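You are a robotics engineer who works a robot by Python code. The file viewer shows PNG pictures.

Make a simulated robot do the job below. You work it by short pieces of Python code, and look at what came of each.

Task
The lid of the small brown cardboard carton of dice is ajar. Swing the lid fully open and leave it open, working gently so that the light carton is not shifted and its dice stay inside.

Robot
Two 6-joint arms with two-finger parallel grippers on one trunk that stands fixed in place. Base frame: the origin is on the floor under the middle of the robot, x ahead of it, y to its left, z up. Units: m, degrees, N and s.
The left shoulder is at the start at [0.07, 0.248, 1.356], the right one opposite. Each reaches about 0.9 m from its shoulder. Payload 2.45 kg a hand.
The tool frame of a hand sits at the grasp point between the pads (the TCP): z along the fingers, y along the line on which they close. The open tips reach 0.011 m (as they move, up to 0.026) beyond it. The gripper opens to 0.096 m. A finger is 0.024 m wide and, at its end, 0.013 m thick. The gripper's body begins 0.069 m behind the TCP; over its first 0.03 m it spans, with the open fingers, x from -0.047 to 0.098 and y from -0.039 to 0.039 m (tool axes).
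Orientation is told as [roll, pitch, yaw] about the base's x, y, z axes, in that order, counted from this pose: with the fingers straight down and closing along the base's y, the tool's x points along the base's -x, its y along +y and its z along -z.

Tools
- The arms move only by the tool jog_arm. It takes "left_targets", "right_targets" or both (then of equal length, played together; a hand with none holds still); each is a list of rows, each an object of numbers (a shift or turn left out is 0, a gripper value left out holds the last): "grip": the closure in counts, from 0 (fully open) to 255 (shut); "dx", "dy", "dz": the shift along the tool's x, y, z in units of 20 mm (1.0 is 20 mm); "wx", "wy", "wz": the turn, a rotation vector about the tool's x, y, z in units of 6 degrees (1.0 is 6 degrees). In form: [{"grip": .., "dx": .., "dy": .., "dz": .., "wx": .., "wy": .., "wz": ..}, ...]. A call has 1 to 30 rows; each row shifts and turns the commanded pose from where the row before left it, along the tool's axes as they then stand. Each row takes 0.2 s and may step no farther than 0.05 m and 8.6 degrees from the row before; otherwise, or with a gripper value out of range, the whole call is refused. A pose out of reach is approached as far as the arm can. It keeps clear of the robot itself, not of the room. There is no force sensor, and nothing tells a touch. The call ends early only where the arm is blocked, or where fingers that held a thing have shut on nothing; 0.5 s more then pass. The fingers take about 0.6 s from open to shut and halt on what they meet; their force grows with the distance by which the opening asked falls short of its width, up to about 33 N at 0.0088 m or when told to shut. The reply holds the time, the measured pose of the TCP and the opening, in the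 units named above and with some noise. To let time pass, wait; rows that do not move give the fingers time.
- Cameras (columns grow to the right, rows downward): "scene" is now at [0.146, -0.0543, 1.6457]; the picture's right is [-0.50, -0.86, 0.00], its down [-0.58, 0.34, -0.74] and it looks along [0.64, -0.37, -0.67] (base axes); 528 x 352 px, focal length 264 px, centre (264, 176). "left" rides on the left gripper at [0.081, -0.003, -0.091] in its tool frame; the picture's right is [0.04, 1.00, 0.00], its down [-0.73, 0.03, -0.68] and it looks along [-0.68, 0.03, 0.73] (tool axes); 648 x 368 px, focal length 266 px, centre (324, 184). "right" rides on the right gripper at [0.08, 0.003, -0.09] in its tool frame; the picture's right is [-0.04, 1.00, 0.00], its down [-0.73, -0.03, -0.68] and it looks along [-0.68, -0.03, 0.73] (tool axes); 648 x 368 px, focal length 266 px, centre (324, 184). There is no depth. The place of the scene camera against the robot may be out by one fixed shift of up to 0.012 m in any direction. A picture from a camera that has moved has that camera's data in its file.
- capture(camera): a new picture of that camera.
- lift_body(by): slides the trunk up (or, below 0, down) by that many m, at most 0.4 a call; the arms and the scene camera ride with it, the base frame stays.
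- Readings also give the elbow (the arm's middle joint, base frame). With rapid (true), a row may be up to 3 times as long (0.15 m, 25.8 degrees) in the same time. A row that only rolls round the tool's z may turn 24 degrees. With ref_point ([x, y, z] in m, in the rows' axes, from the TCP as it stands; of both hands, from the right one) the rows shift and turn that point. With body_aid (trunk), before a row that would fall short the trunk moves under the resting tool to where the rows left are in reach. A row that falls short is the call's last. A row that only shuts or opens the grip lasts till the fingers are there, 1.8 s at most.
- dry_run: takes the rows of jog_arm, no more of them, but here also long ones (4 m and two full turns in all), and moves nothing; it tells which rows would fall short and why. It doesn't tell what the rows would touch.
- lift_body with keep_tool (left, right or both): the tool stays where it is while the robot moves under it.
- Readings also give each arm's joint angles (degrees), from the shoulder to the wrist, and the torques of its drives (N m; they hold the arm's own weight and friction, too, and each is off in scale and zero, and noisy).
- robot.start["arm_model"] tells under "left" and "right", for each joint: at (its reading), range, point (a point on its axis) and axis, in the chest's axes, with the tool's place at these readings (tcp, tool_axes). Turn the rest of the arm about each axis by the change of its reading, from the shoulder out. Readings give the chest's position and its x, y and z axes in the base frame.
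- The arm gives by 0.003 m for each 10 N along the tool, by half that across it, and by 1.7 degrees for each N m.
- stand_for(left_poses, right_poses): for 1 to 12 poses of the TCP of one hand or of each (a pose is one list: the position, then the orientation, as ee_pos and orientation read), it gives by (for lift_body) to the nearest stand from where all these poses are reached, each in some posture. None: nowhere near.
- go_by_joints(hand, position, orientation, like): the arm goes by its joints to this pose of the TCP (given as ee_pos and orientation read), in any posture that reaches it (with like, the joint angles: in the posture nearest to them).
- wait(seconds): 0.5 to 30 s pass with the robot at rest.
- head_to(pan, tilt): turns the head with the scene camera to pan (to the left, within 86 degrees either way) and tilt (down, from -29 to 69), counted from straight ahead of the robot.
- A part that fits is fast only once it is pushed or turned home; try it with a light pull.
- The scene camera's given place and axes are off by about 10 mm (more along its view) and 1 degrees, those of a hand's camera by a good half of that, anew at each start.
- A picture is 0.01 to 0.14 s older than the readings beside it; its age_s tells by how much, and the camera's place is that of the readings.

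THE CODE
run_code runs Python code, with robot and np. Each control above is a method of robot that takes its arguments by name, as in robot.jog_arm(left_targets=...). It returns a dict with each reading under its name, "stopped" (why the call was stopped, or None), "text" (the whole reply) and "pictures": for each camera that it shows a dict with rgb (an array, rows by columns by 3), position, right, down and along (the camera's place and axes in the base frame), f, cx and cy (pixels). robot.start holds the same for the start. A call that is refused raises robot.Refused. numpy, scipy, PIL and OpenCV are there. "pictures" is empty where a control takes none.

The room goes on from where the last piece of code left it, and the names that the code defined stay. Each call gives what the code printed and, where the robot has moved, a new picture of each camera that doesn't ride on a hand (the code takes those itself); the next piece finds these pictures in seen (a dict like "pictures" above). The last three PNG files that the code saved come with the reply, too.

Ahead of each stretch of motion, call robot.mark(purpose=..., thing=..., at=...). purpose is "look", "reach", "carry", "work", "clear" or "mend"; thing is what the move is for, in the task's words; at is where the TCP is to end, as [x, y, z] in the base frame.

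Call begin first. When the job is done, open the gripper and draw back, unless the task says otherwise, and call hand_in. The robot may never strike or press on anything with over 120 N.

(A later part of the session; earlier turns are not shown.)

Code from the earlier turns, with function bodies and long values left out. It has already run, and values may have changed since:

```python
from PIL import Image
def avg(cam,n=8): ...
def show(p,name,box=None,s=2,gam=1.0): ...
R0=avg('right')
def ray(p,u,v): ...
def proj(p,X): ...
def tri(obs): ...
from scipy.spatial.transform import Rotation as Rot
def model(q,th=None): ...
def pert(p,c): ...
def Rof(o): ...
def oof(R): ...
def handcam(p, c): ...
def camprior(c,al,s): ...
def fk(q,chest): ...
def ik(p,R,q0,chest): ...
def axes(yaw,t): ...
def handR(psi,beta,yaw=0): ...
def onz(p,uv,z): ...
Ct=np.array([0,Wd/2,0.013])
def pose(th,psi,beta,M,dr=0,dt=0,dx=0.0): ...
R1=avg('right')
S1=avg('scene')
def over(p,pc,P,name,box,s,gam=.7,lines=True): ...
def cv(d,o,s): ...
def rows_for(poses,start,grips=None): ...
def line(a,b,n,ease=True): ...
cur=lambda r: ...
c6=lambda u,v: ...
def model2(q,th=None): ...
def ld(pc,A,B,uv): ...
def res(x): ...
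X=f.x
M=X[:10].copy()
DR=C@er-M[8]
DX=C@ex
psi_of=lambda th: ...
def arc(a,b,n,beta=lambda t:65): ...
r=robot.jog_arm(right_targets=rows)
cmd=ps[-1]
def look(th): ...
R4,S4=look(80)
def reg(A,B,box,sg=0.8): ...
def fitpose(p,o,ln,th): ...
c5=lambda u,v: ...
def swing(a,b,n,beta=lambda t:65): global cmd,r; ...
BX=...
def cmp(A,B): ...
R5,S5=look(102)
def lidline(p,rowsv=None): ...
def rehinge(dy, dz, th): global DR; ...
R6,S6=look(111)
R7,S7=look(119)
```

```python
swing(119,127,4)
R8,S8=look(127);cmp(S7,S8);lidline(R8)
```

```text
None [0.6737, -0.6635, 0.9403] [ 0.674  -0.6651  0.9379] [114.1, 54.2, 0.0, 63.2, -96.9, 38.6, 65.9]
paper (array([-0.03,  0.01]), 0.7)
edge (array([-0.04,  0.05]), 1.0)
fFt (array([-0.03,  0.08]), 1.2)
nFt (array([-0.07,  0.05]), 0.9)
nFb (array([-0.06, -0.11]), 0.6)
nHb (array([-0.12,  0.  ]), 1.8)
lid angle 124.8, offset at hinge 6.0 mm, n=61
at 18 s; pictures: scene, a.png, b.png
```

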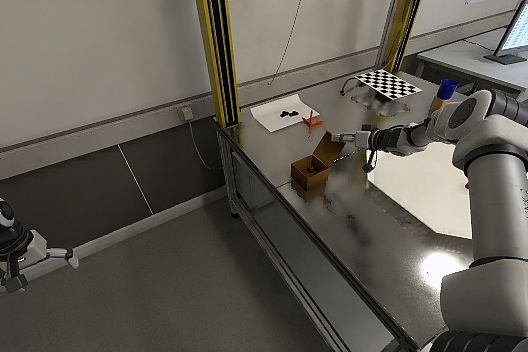

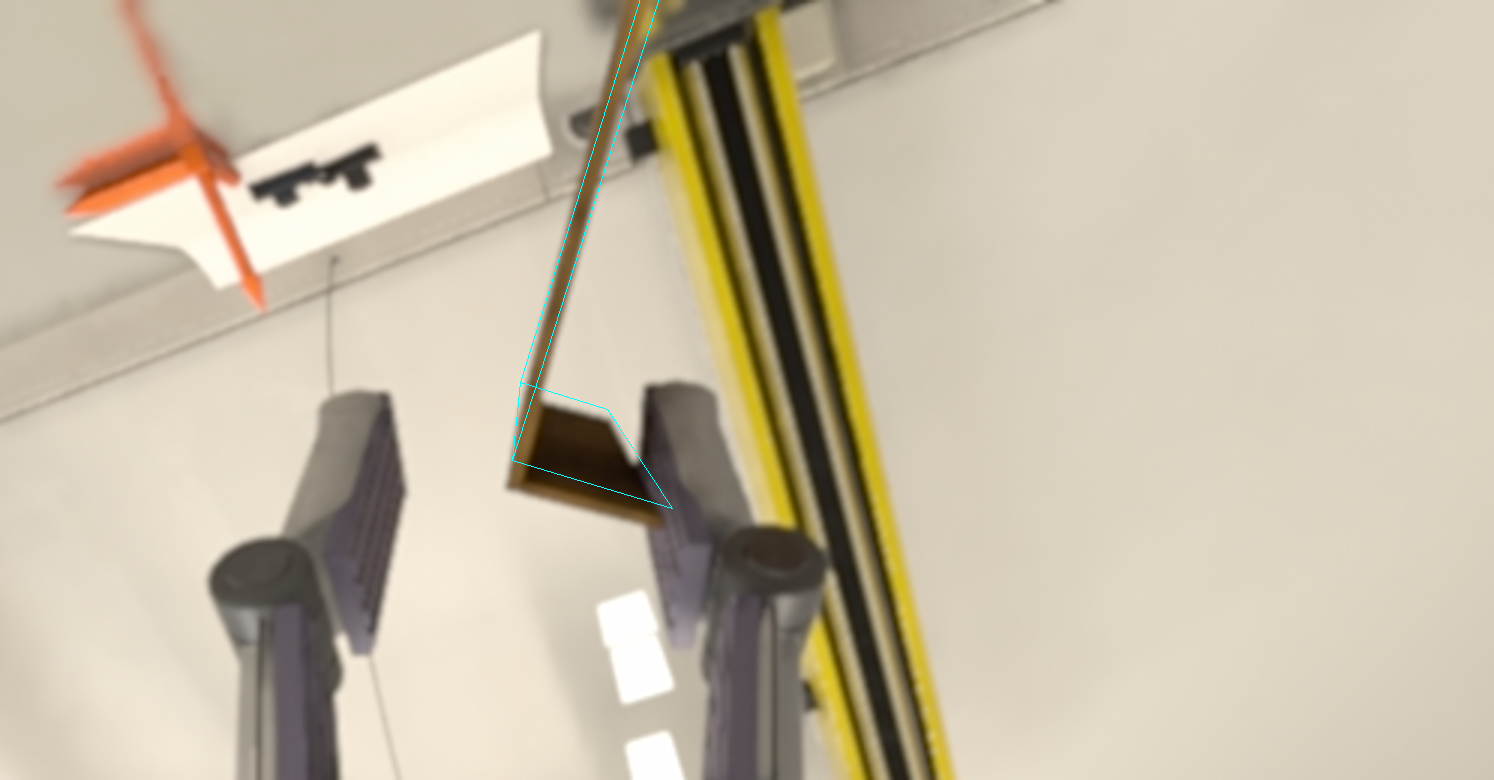

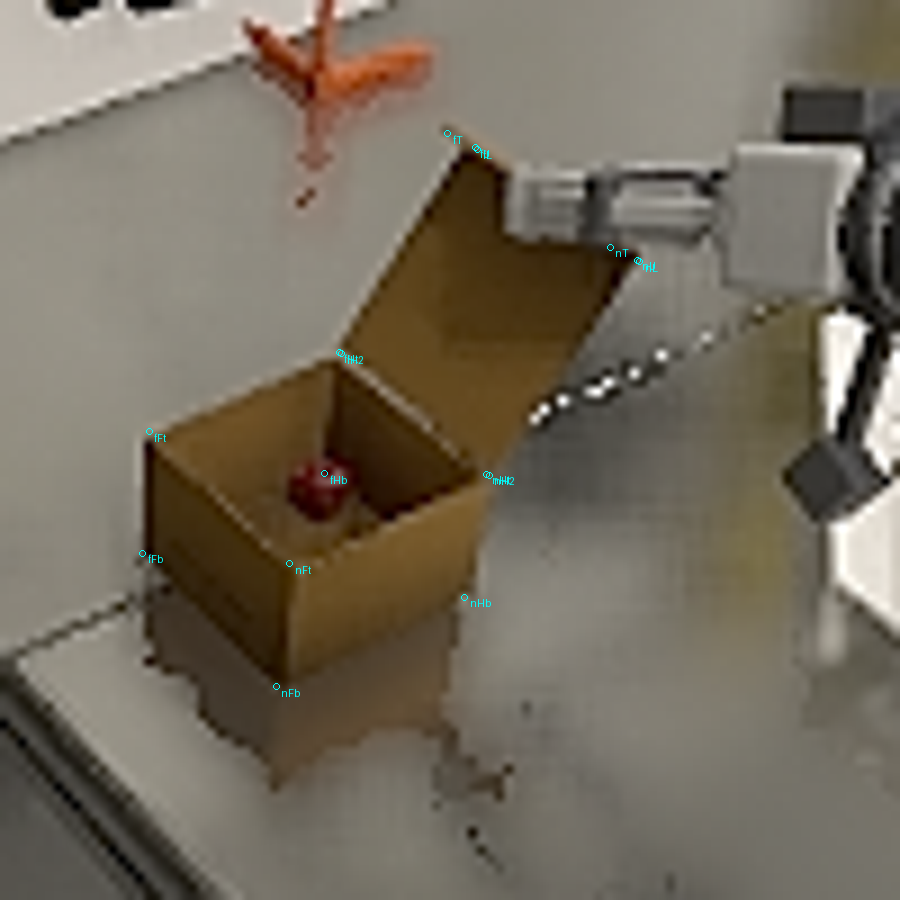

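```python
a0=handcam(R0,X[16:22]);a1=handcam(R1,X[16:22])
print(tri([(a0,(158,160)),(a1,(87,256))]),tri([(a0,(127,208)),(a1,(58,300.5))]))
q=r['right_joint angles'];ch=np.array(r['chest position'])
for th in (127,135,143,151,160,170,180):
    p,R=pose(th,psi_of(th),65,M,dr=DR,dx=DX);q,e=ik(p-[.002,0,0],R,q,ch)
    print(th,p.round(3),'cam',(p+R@[.088,0,-.1]).round(3),q.round(0),round(e,1))
show(S8,'a.png',(280,100,440,240),7,.8)
```

```text
(array([ 0.55475356, -0.69339097,  0.81620197]), [array([-0., -0.]), array([0., 0.])]) (array([ 0.67382155, -0.8149817 ,  0.81704667]), [array([-0.5, -0.3]), array([0.8, 0.3])])
127 [ 0.674 -0.665  0.938] cam [ 0.546 -0.652  0.902] [111.  53.   0.  61. -96.  40.  68.] 0.0
135 [ 0.674 -0.678  0.93 ] cam [ 0.546 -0.663  0.895] [106.  52.   0.  55. -97.  45.  75.] 0.0
143 [ 0.674 -0.689  0.92 ] cam [ 0.546 -0.672  0.886] [100.  52.   0.  48. -97.  49.  83.] 0.0
151 [ 0.674 -0.699  0.909] cam [ 0.546 -0.681  0.876] [ 93.  51.   0.  40. -95.  54.  89.] 0.0
160 [ 0.674 -0.709  0.896] cam [ 0.546 -0.69   0.863] [ 86.  50.   0.  31. -92.  57.  95.] 0.0
170 [ 0.674 -0.717  0.88 ] cam [ 0.546 -0.698  0.848] [ 70.  48.   0.  10. -86.  60. 107.] 0.5
180 [ 0.674 -0.722  0.863] cam [ 0.546 -0.703  0.831] [ 68.  48.   0.  10. -84.  58. 106.] 8.1
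at 18 s; pictures: a.png
```

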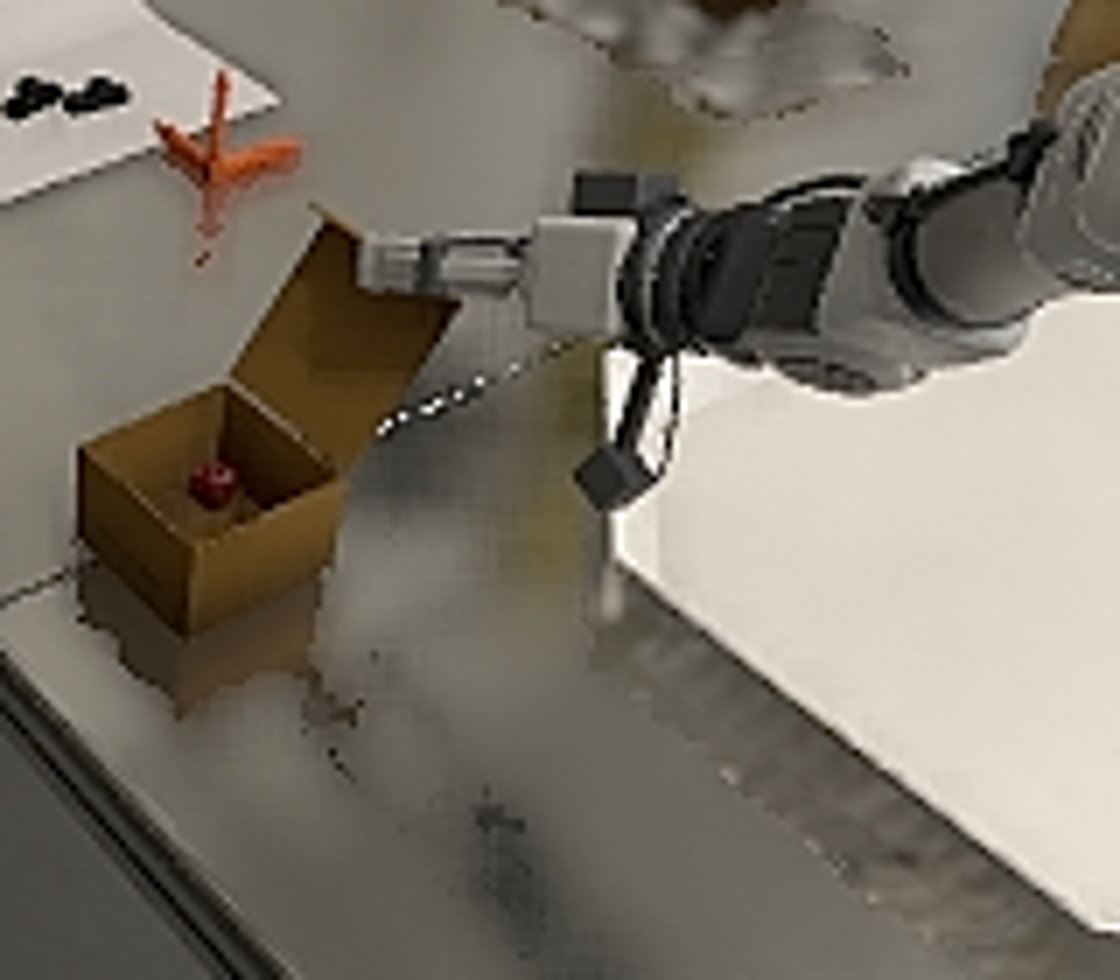

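```python
swing(127,135,4)
R9,S9=look(135);cmp(S8,S9);lidline(R9)
```

```text
None [0.6735, -0.6769, 0.9327] [ 0.6739 -0.6775  0.9299] [108.9, 53.5, 0.0, 57.1, -98.1, 43.8, 73.8]
paper (array([ 0.02, -0.02]), 0.8)
edge (array([ 0.02, -0.02]), 0.8)
fFt (array([0.  , 0.03]), 0.9)
nFt (array([ 0.04, -0.04]), 0.7)
nFb (array([0.05, 0.1 ]), 0.6)
nHb (array([ 0.05, -0.18]), 1.4)
lid angle 132.9, offset at hinge 7.1 mm, n=47
at 19 s; pictures: scene, a.png, b.png
```

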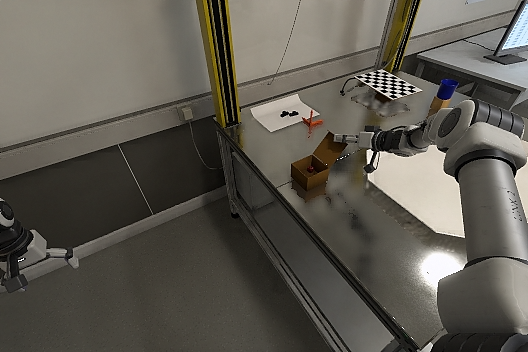

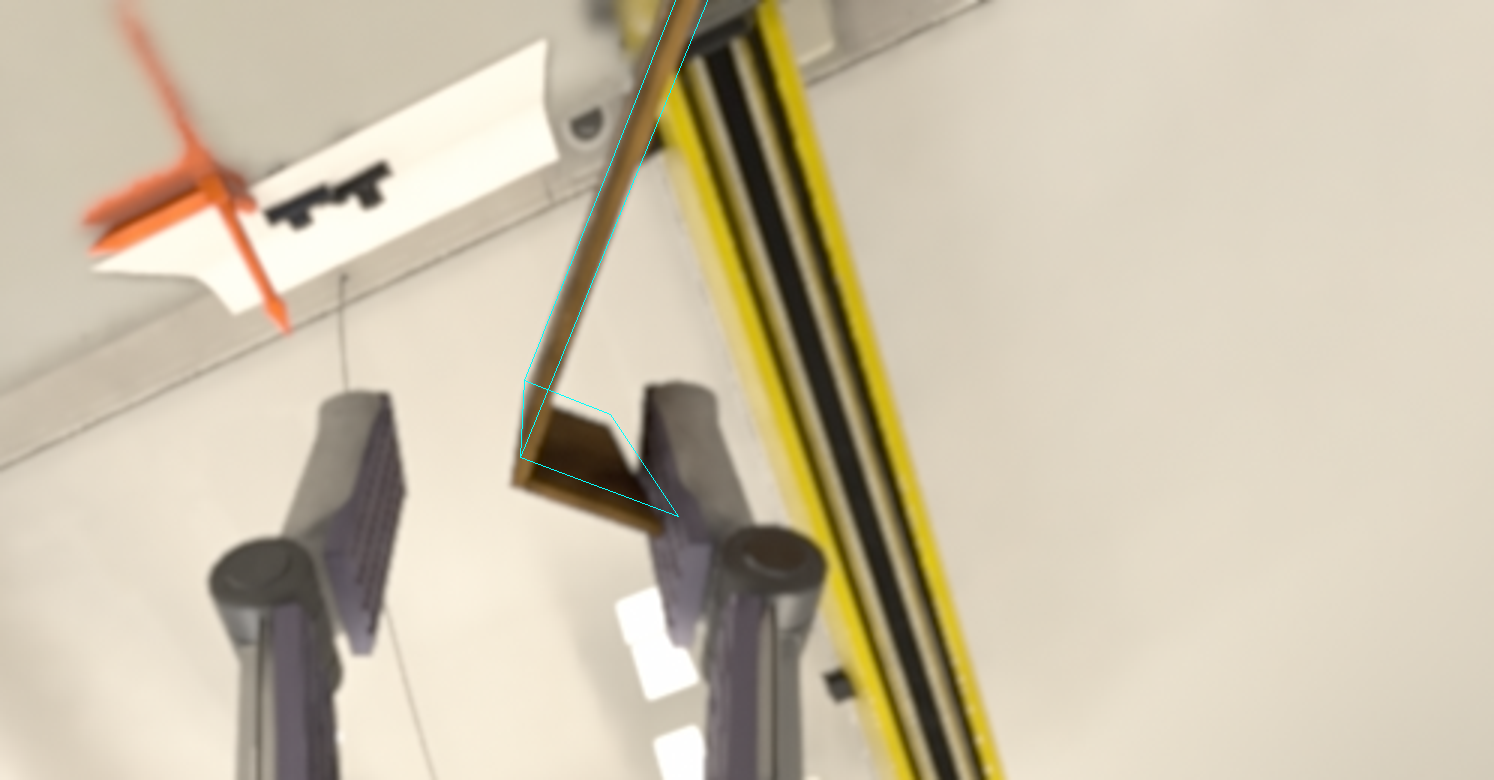

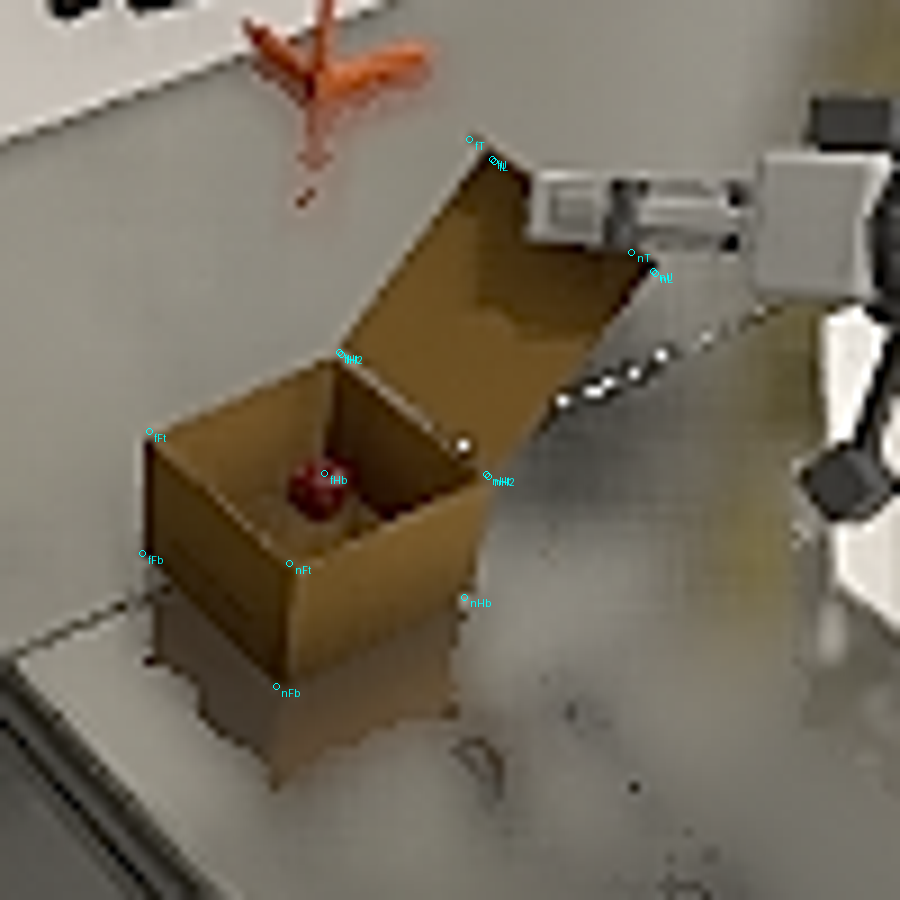

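```python
rehinge(-0.0015,-0.0005,135)
swing(135,143,4)
R10,S10=look(143);cmp(S9,S10);lidline(R10)
```

```text
-0.001306844660332554 0.024388216328462567
None [0.6731, -0.688, 0.9237] [ 0.6739 -0.6889  0.9205] [103.8, 52.7, 0.0, 51.2, -97.8, 48.0, 80.3]
paper (array([-0., -0.]), 0.8)
edge (array([-0.01, -0.  ]), 0.6)
fFt (array([ 0.01, -0.  ]), 0.9)
nFt (array([ 0.09, -0.05]), 1.5)
nFb (array([ 0.04, -0.07]), 0.5)
nHb (array([ 0.08, -0.14]), 1.3)
lid angle 140.9, offset at hinge 6.2 mm, n=45
at 21 s; pictures: scene, a.png, b.png
```

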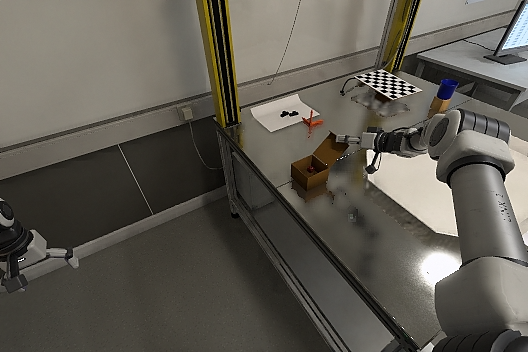

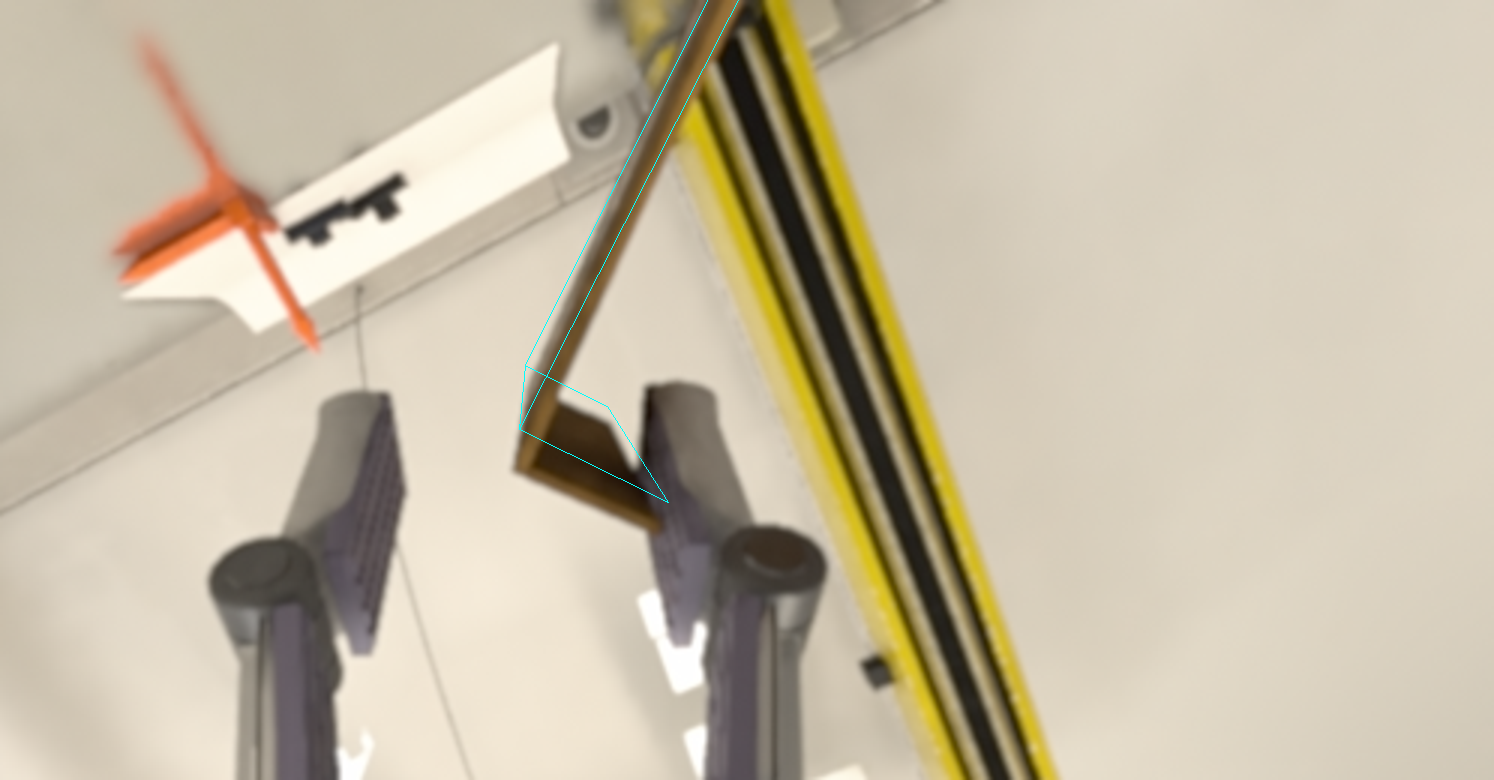

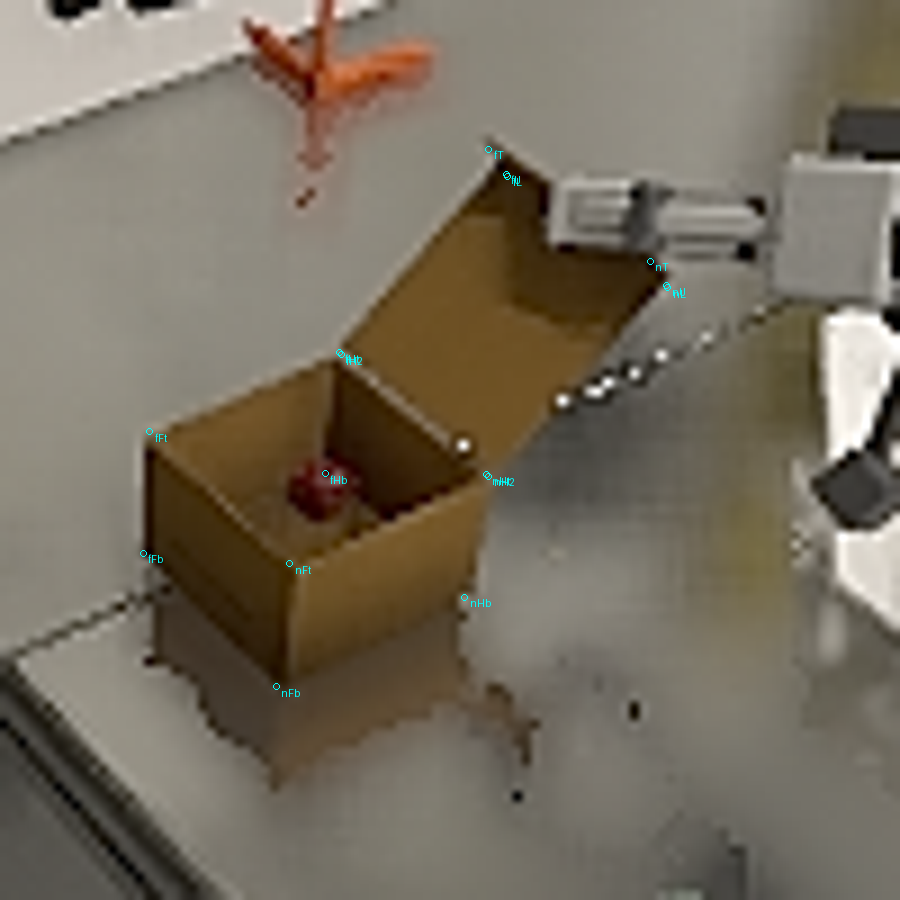

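```python
Ct2=np.array([-0.0095,0.0223,0.0246]);C143=cmd[0]+cmd[1]@Ct2;psi143=psi_of(143);exx=axes(M[3],0)[0]
def pose2(th):
    C=M[:3]+Rot.from_rotvec(exx*np.radians(th-143)).apply(C143-M[:3])
    R=handR(psi143,np.interp(th,[143,180],[65,68]),M[3])@Rot.from_rotvec([0,0,np.radians(min(60,(th-143)*1.1))]).as_matrix()
    return C-R@Ct2,R
q=r['right_joint angles']
for th in (143,151,160,170,180,190,200):
    p,R=pose2(th);q,e=ik(p-[.002,0,0],R,q,ch)
    print(th,p.round(3),'cam',(p+R@[.088,0,-.1]).round(3),'body',(p+R@[.047,-.039,-.069]).round(3),'finger',(p+R@[.012,-.036,.025]).round(3),q.round(0),round(e,1))
def swing2(a,b,n):
    global cmd,r
    ps=[pose2(a+(b-a)*(0.45*s+0.55*(3*s*s-2*s**3))) for s in np.linspace(0,1,n+1)[1:]];rows=rows_for(ps,cmd)
    robot.mark(purpose="work",thing="lid of the small brown cardboard carton",at=ps[-1][0].round(3).tolist())
    r=robot.jog_arm(right_targets=rows);cmd=ps[-1];print(r['stopped'],r['right_ee_pos'],cmd[0].round(4),r['right_joint angles'])
swing2(143,151,4)
R11,S11=look(149);cmp(S10,S11);lidline(R11)
```

```text
143 [ 0.674 -0.689  0.92 ] cam [ 0.546 -0.672  0.887] body [ 0.591 -0.718  0.892] finger [ 0.691 -0.712  0.886] [100.  52.   0.  48. -97.  49.  83.] 0.0
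151 [ 0.672 -0.697  0.908] cam [ 0.546 -0.668  0.88 ] body [ 0.588 -0.716  0.877] finger [ 0.688 -0.716  0.87 ] [ 96.  51.   0.  44. -94.  52.  92.] 0.0
160 [ 0.671 -0.703  0.893] cam [ 0.546 -0.662  0.873] body [ 0.585 -0.712  0.862] finger [ 0.685 -0.718  0.852] [ 90.  50.   0.  39. -90.  54. 103.] 0.0
170 [ 0.67  -0.708  0.876] cam [ 0.548 -0.654  0.866] body [ 0.583 -0.705  0.845] finger [ 0.682 -0.716  0.833] [ 84.  49.   0.  34. -86.  56. 115.] 0.0
180 [ 0.669 -0.709  0.858] cam [ 0.552 -0.646  0.86 ] body [ 0.582 -0.695  0.83 ] finger [ 0.68  -0.71   0.814] [ 78.  48.   0.  28. -81.  57. 127.] 0.0
190 [ 0.669 -0.708  0.84 ] cam [ 0.556 -0.639  0.858] body [ 0.582 -0.683  0.819] finger [ 0.678 -0.701  0.796] [ 71.  47.   0.  21. -78.  57. 141.] 0.0
200 [ 0.668 -0.704  0.823] cam [ 0.559 -0.633  0.852] body [ 0.583 -0.673  0.807] finger [ 0.678 -0.692  0.78 ] [ 62.  45.   0.  10. -74.  57. 155.] 0.6
None [0.671, -0.6954, 0.9112] [ 0.6725 -0.6967  0.9082] [99.4, 52.2, 0.0, 47.4, -95.0, 50.8, 89.6]
paper (array([-0.01, -0.01]), 0.8)
edge (array([-0.03,  0.01]), 0.7)
fFt (array([0.02, 0.01]), 0.9)
nFt (array([ 0.04, -0.03]), 0.7)
nFb (array([-0.08, -0.03]), 0.7)
nHb (array([ 0.34, -0.63]), 3.9)
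lid angle 148.5, offset at hinge 3.5 mm, n=62
at 22 s; pictures: scene, a.png, b.png
```

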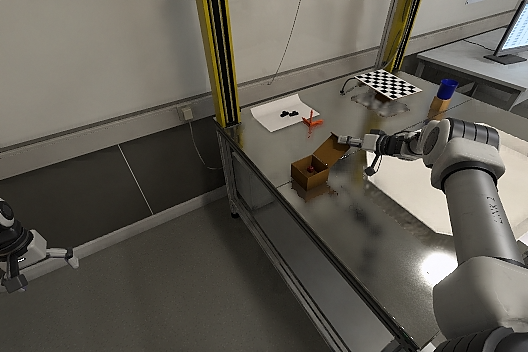

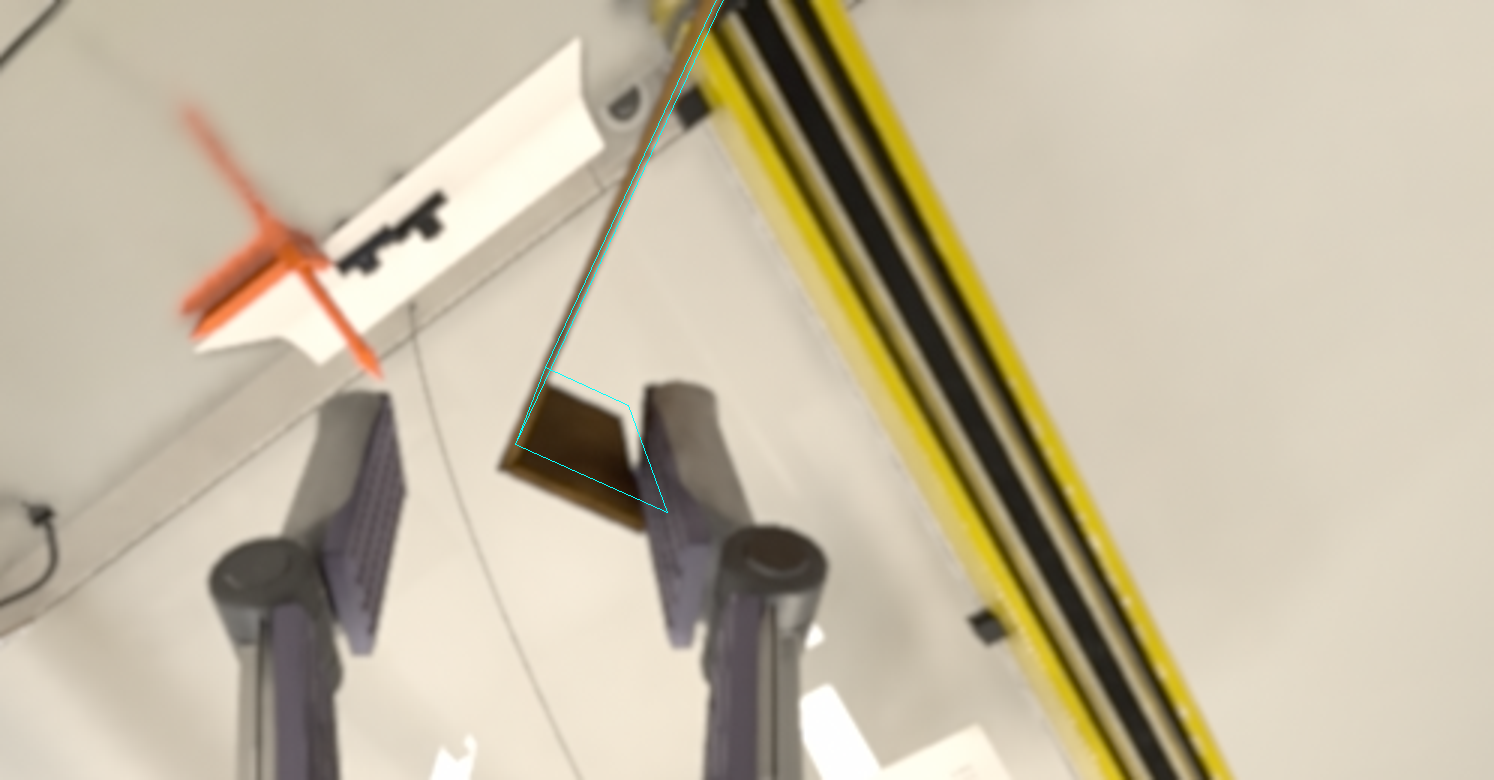

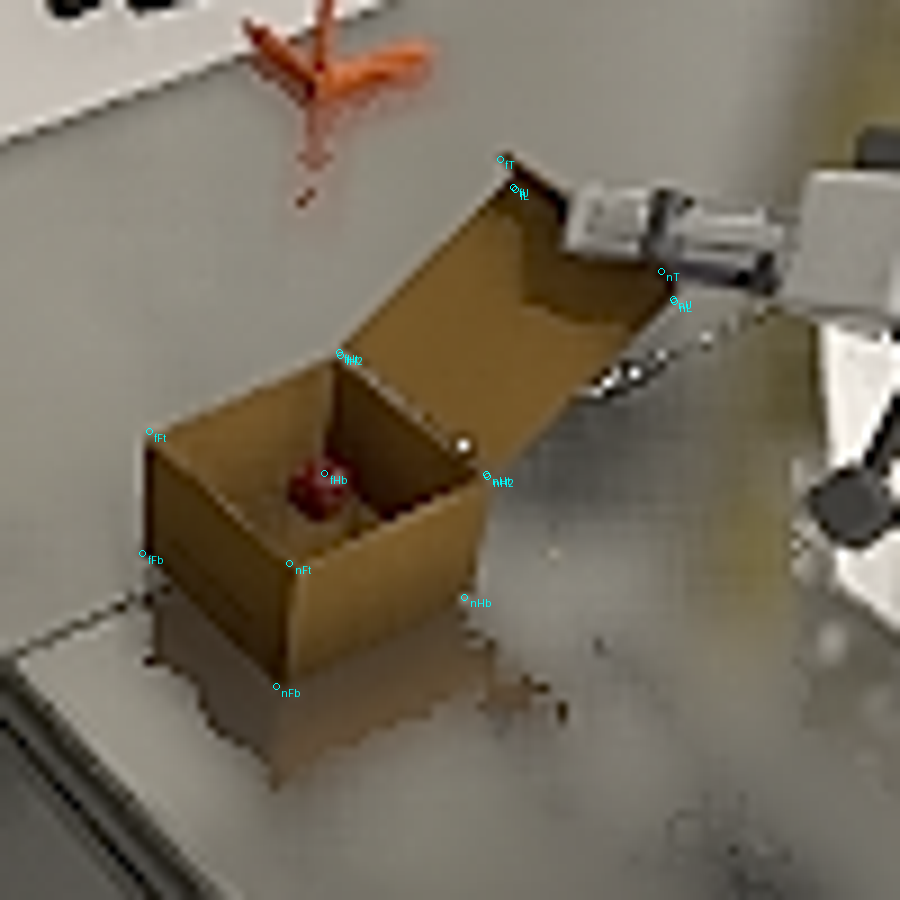

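```python
swing2(151,159,4)
R12,S12=look(157);cmp(S11,S12);lidline(R12)
```

```text
None [0.6695, -0.7006, 0.8986] [ 0.6712 -0.7027  0.895 ] [95.2, 51.6, 0.0, 44.1, -91.8, 52.8, 98.7]
paper (array([0.02, 0.01]), 0.8)
edge (array([ 0.04, -0.03]), 0.8)
fFt (array([ 0.71, -1.43]), 5.4)
nFt (array([ 1.21, -1.22]), 3.2)
nFb (array([ 0.66, -0.45]), 2.3)
nHb (array([ 1.11, -1.75]), 6.0)
lid angle 154.4, offset at hinge 6.0 mm, n=63
at 23 s; pictures: scene, a.png, b.png
```

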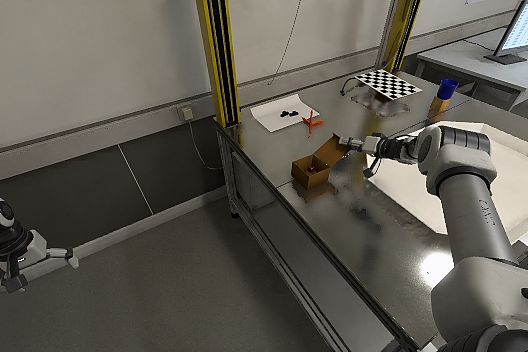

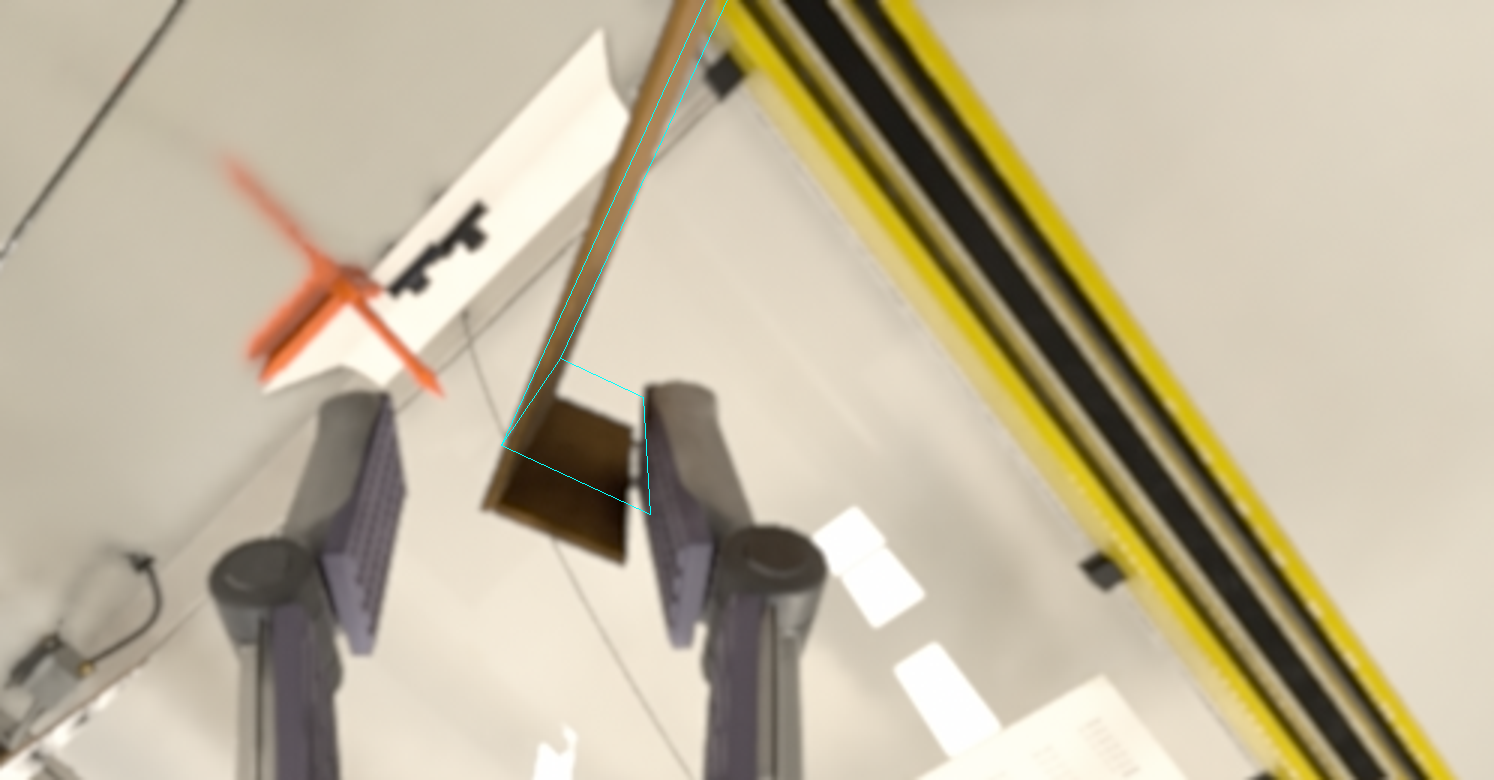

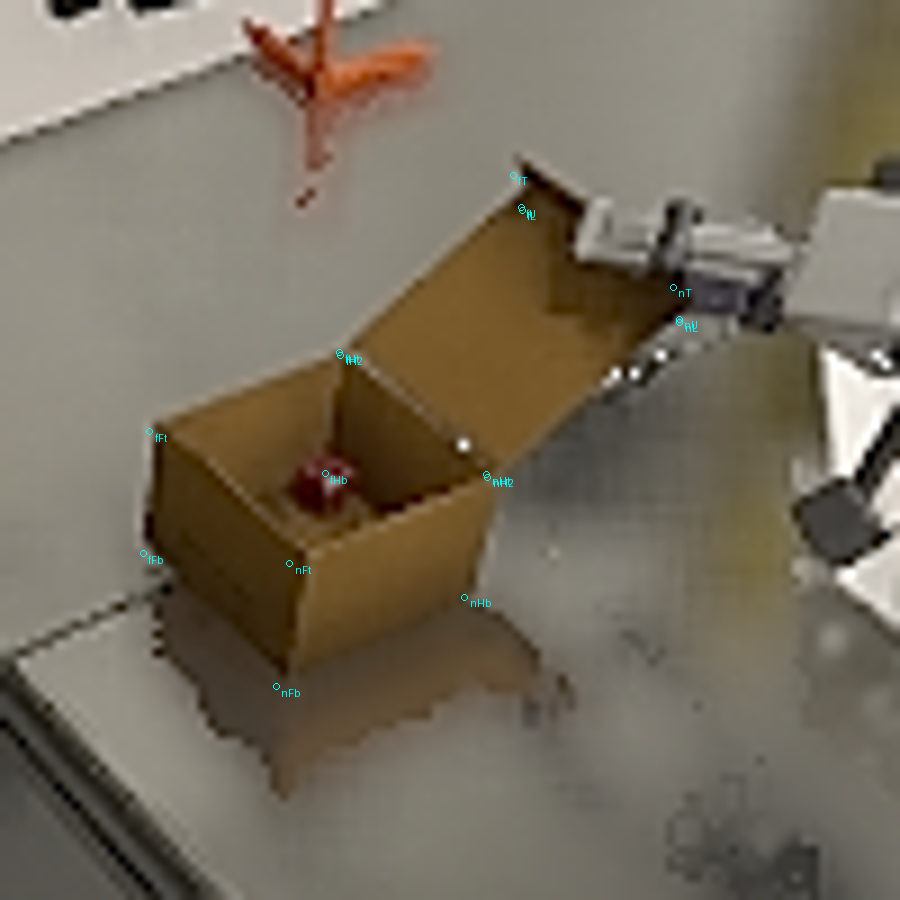

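```python
ps=[pose2(159-9.5*(0.45*s+0.55*(3*s*s-2*s**3))) for s in np.linspace(0,1,7)[1:]]
robot.mark(purpose="clear",thing="lid of the small brown cardboard carton",at=ps[-1][0].round(3).tolist())
r=robot.jog_arm(right_targets=rows_for(ps,cmd));cmd=ps[-1];print(r['stopped'],r['right_ee_pos'])
R13,S13=look(150);cmp(S11,S13);lidline(R13)
```

```text
None [0.6711, -0.695, 0.9132]
paper (array([0.01, 0.02]), 0.9)
edge (array([0.03, 0.  ]), 0.6)
fFt (array([0.15, 0.15]), 2.3)
nFt (array([ 0.38, -0.2 ]), 1.9)
nFb (array([ 0.54, -0.11]), 1.3)
nHb (array([ 0.42, -0.25]), 2.7)
lid angle 149.8, offset at hinge 3.8 mm, n=56
at 25 s; pictures: scene, a.png, b.png
```

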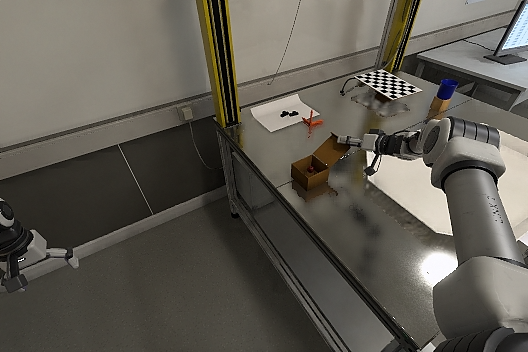

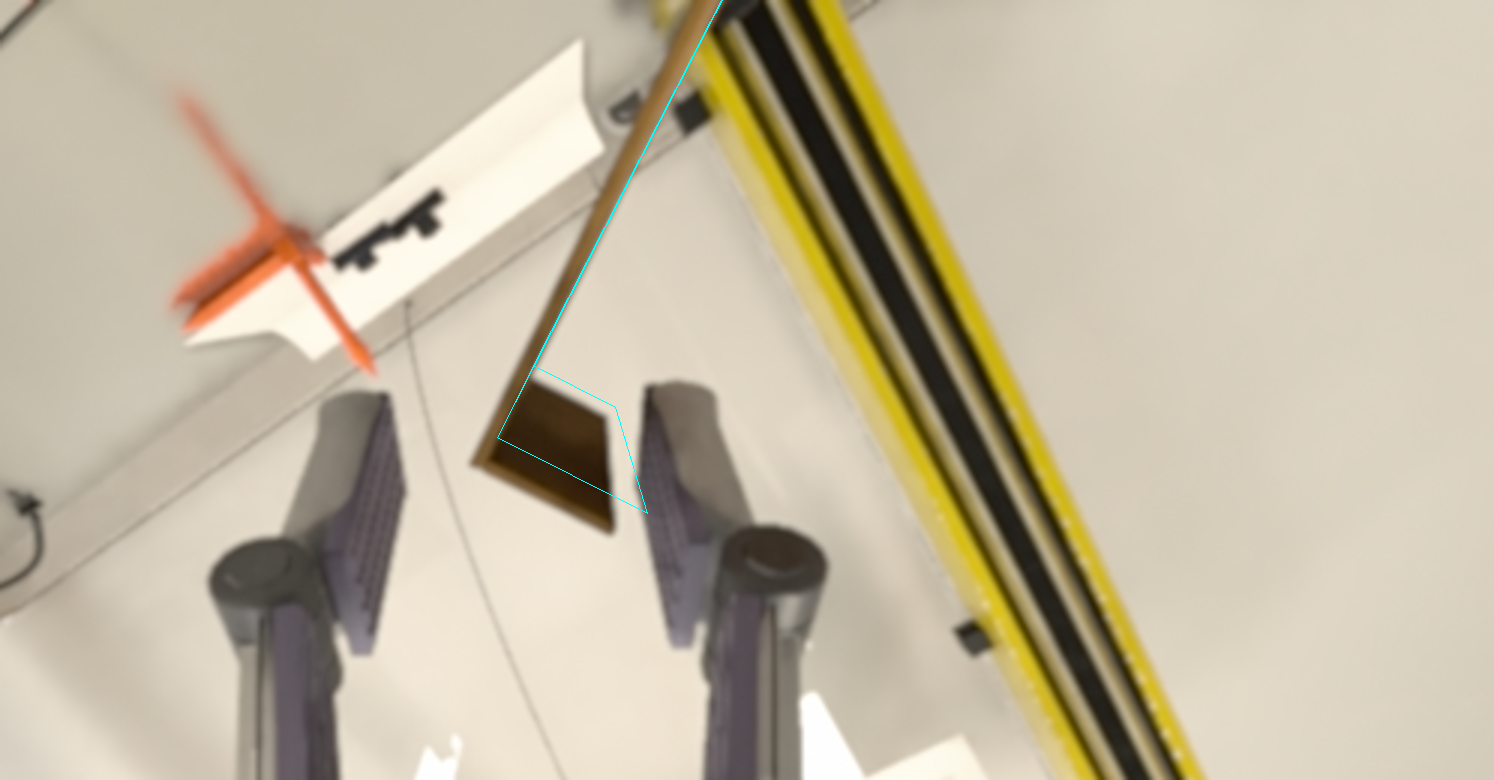

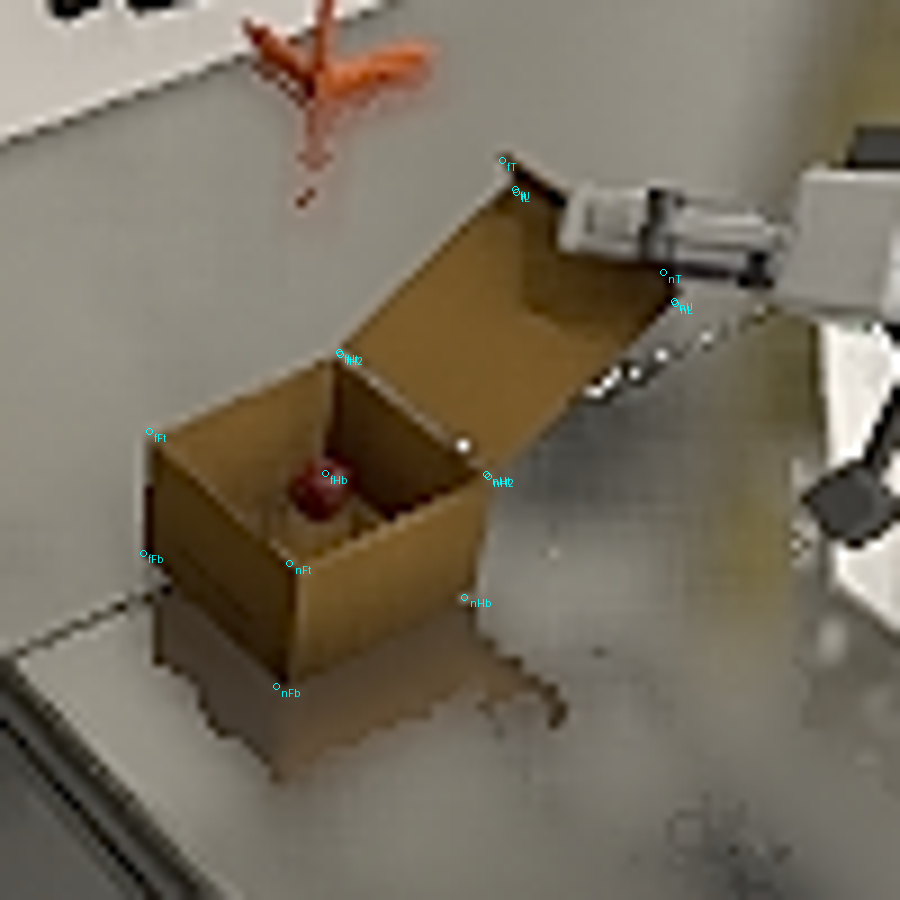

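```python
b1=np.array([-0.05,-0.024,0.013]);b2=np.array([-0.11,-0.028,0.018]);b3=np.array([-0.15,-0.015,0.09])
ps=[];gs=[];g=135
for s in np.linspace(0,1,12)[1:]:
    s=0.35*s+0.65*(3*s*s-2*s**3);d=3*(1-s)**2*s*b1+3*(1-s)*s*s*b2+s**3*b3
    if d[0]<-0.07: g=max(0,g-35)
    ps.append((cmd[0]+d,cmd[1]));gs.append(g)
rows=rows_for(ps,cmd,gs);t=robot.dry_run(right_targets=rows)['text'];print(t,gs)
if 'every row' in t:
    robot.mark(purpose="clear",thing="lid of the small brown cardboard carton",at=ps[-1][0].round(3).tolist())
    r=robot.jog_arm(right_targets=rows);cmd=ps[-1];print(r['stopped'],r['right_ee_pos'],r['right_grip_width'])
    R14,S14=look(150);cmp(S13,S14);print('lid',reg(S13,S14,(312,130,335,156)));print('from start');cmp(S1,S14)
    ims=[show(p,'c.png',(280,122,360,205),8,.7) for p in(S1,S14)]
    o=Image.new('RGB',(1280,664));[o.paste(im,(640*i,0)) for i,im in enumerate(ims)];o.save('c.png')
```

```text
right hand would fall short: row 8, 9, 10, 11 (row 8: joint 4 at its end (1 is at the shoulder); short by 0.006 m and 0.0 degrees; the last pose is in reach with the trunk moved by 0.1 m; with body_aid the robot looks for a place from which the rows are in reach) [135, 135, 135, 135, 135, 100, 65, 30, 0, 0, 0]
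at 25 s; pictures: scene
```

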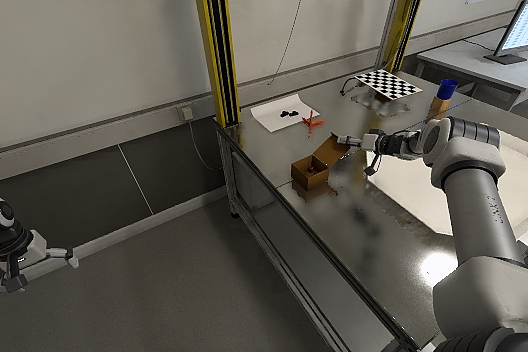

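```python
def retreat(b3,rv):
    ps=[];gs=[];g=135
    for s in np.linspace(0,1,12)[1:]:
        s=0.35*s+0.65*(3*s*s-2*s**3);d=3*(1-s)**2*s*b1+3*(1-s)*s*s*b2+s**3*b3
        if d[0]<-0.07: g=max(0,g-35)
        k=np.clip((s-0.25)/0.75,0,1)
        ps.append((cmd[0]+d,Rot.from_rotvec(np.radians(rv)*k).as_matrix()@cmd[1]));gs.append(g)
    return ps,gs
b2=np.array([-0.10,-0.03,0.02])
for b3,rv in (([-0.12,-0.03,0.07],[0,0,0]),([-0.12,-0.03,0.07],[0,-15,-8])):
    ps,gs=retreat(np.array(b3),rv);q=r['right_joint angles']
    for p,R in ps:
        q,e=ik(p,R,q,ch);print(p.round(3),q.round(0),round(e,1))
    rows=rows_for(ps,cmd,gs);print(robot.dry_run(right_targets=rows)['text'],gs)
```

```text
[ 0.666 -0.699  0.912] [ 97.  52.   0.  45. -95.  51.  90.] 0.0
[ 0.655 -0.703  0.915] [ 99.  54.   0.  47. -97.  51.  89.] 0.0
[ 0.641 -0.708  0.919] [102.  56.   0.  50. -99.  51.  88.] 0.0
[ 0.625 -0.713  0.923] [ 106.   58.    0.   53. -102.   50.   86.] 0.0
[ 0.609 -0.718  0.928] [ 110.   61.    0.   56. -106.   49.   85.] 0.0
[ 0.594 -0.721  0.935] [ 115.   65.    0.   59. -111.   46.   85.] 0.0
[ 0.58  -0.723  0.944] [ 121.   69.    0.   62. -118.   43.   86.] 0.0
[ 0.569 -0.724  0.954] [ 128.   73.    0.   65. -127.   40.   89.] 0.0
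[ 0.561 -0.725  0.964] [ 136.   77.    0.   67. -138.   36.   95.] 0.0
[ 0.556 -0.725  0.974] [ 144.   81.    0.   68. -152.   33.  103.] 0.0
[ 0.553 -0.725  0.981] [ 150.   84.    0.   69. -164.   31.  111.] 0.6
right hand would fall short: row 11 (row 11: joint 4 at its end (1 is at the shoulder); short by 0.008 m and 0.0 degrees; the last pose is in reach with the trunk moved by 0.05 m; with body_aid the robot looks for a place from which the rows are in reach) [135, 135, 135, 135, 135, 100, 65, 30, 0, 0, 0]
[ 0.666 -0.699  0.912] [ 97.  52.   0.  45. -95.  51.  90.] 0.0
[ 0.655 -0.703  0.915] [ 99.  54.   0.  47. -97.  51.  89.] 0.0
[ 0.641 -0.708  0.919] [102.  56.   0.  50. -99.  51.  88.] 0.0
[ 0.625 -0.713  0.923] [106.  59.   0.  54. -99.  50.  84.] 0.0
[ 0.609 -0.718  0.928] [109.  62.   0.  58. -98.  50.  78.] 0.0
[ 0.594 -0.721  0.935] [114.  65.   0.  63. -98.  48.  74.] 0.0
[ 0.58  -0.723  0.944] [119.  69.   0.  66. -99.  47.  70.] 0.0
[ 0.569 -0.724  0.954] [ 125.   74.    0.   70. -102.   44.   66.] 0.0
[ 0.561 -0.725  0.964] [ 132.   78.    0.   72. -106.   40.   65.] 0.0
[ 0.556 -0.725  0.974] [ 141.   84.    0.   74. -114.   34.   66.] 0.0
[ 0.553 -0.725  0.981] [ 150.   90.    0.   75. -125.   29.   71.] 2.3
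right hand would fall short: row 10, 11 (row 10: the arm can't take that pose from this posture; short by 0.006 m and 1.0 degrees; the last pose is in reach with the trunk moved by 0.05 m; with body_aid the robot looks for a place from which the rows are in reach) [135, 135, 135, 135, 135, 100, 65, 30, 0, 0, 0]
at 25 s; pictures: scene
```

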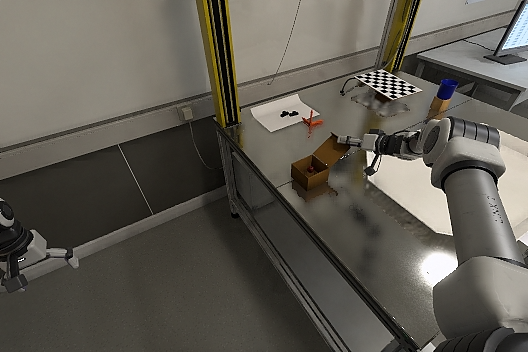

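```python
b1=np.array([-0.055,-0.026,0.014]);b2=np.array([-0.12,-0.025,0.02])
ps,gs=retreat(np.array([-0.16,0.045,0.035]),[-15,0,-5]);q=r['right_joint angles']
for p,R in ps:
    q,e=ik(p,R,q,ch);print(p.round(3),q.round(0),round(e,1))
rows=rows_for(ps,cmd,gs);t=robot.dry_run(right_targets=rows)['text'];print(t,gs)
# clearance of the pads from the lid and flap along the way
ex,er,et=axes(M[3],150);h=M[:3]+[0,-0.001,0]
lid=np.array([h+ex*a+er*b for a in np.linspace(-.047,.047,30) for b in np.linspace(0,.1,40)]+[h+ex*a+er*.1-et*b for a in np.linspace(-.047,.047,30) for b in np.linspace(0,.022,10)])
def clr(p,R):
    L=(lid-p)@R;o=[]
    for sg in(1,-1):
        d=np.abs(L-[0,sg*.029,.003])-[.012,.0067,.022];o.append(round(1000*np.linalg.norm(d.clip(0),axis=1).min()))
    return o
cl=[clr(*cmd)]+[clr(*x) for x in ps];print(cl)
if 'every row' in t and np.min(cl[1:])>=3:
    robot.mark(purpose="clear",thing="lid of the small brown cardboard carton",at=ps[-1][0].round(3).tolist())
    r=robot.jog_arm(right_targets=rows);cmd=ps[-1];print(r['stopped'],r['right_ee_pos'],r['right_grip_width'])
    R14,S14=look(150);cmp(S13,S14);print('lid',reg(S13,S14,(312,130,335,156)));print('from start');cmp(S1,S14)
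    ims=[show(p,'c.png',(280,122,360,205),8,.7) for p in(S1,S14)]
    o=Image.new('RGB',(1280,664));[o.paste(im,(640*i,0)) for i,im in enumerate(ims)];o.save('c.png')
```

```text
[ 0.665 -0.699  0.913] [ 98.  52.   0.  45. -95.  51.  90.] 0.0
[ 0.652 -0.704  0.915] [100.  54.   0.  48. -97.  51.  88.] 0.0
[ 0.636 -0.708  0.919] [ 103.   57.    0.   51. -100.   50.   87.] 0.0
[ 0.618 -0.711  0.922] [ 109.   60.    0.   57. -103.   47.   82.] 0.0
[ 0.597 -0.71   0.926] [ 117.   65.    0.   64. -107.   41.   76.] 0.0
[ 0.577 -0.706  0.93 ] [ 127.   71.    0.   71. -113.   33.   70.] 0.0
[ 0.558 -0.698  0.933] [ 142.   82.    0.   78. -132.   20.   74.] 0.0
[ 0.541 -0.686  0.937] [ 152.   90.    0.   81. -159.   14.   91.] 15.5
[ 0.528 -0.673  0.941] [ 151.   90.    0.   83. -149.   13.   79.] 32.4
[ 0.519 -0.66   0.944] [ 150.   90.    0.   86. -131.   11.   61.] 45.0
[ 0.513 -0.65   0.946] [ 149.   90.    0.   88. -110.   10.   38.] 52.6
right hand would fall short: row 7, 8, 9, 10, 11 (row 7: the arm can't take that pose from this posture; short by 0.004 m and 0.0 degrees; the last pose is in reach with the trunk moved by 0.1 m; with body_aid the robot looks for a place from which the rows are in reach) [135, 135, 135, 135, 100, 65, 30, 0, 0, 0, 0]
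[[4, 20], [2, 22], [0, 25], [0, 28], [14, 36], [33, 49], [52, 65], [69, 80], [86, 92], [102, 102], [114, 111], [123, 117]]
at 25 s; pictures: scene
```

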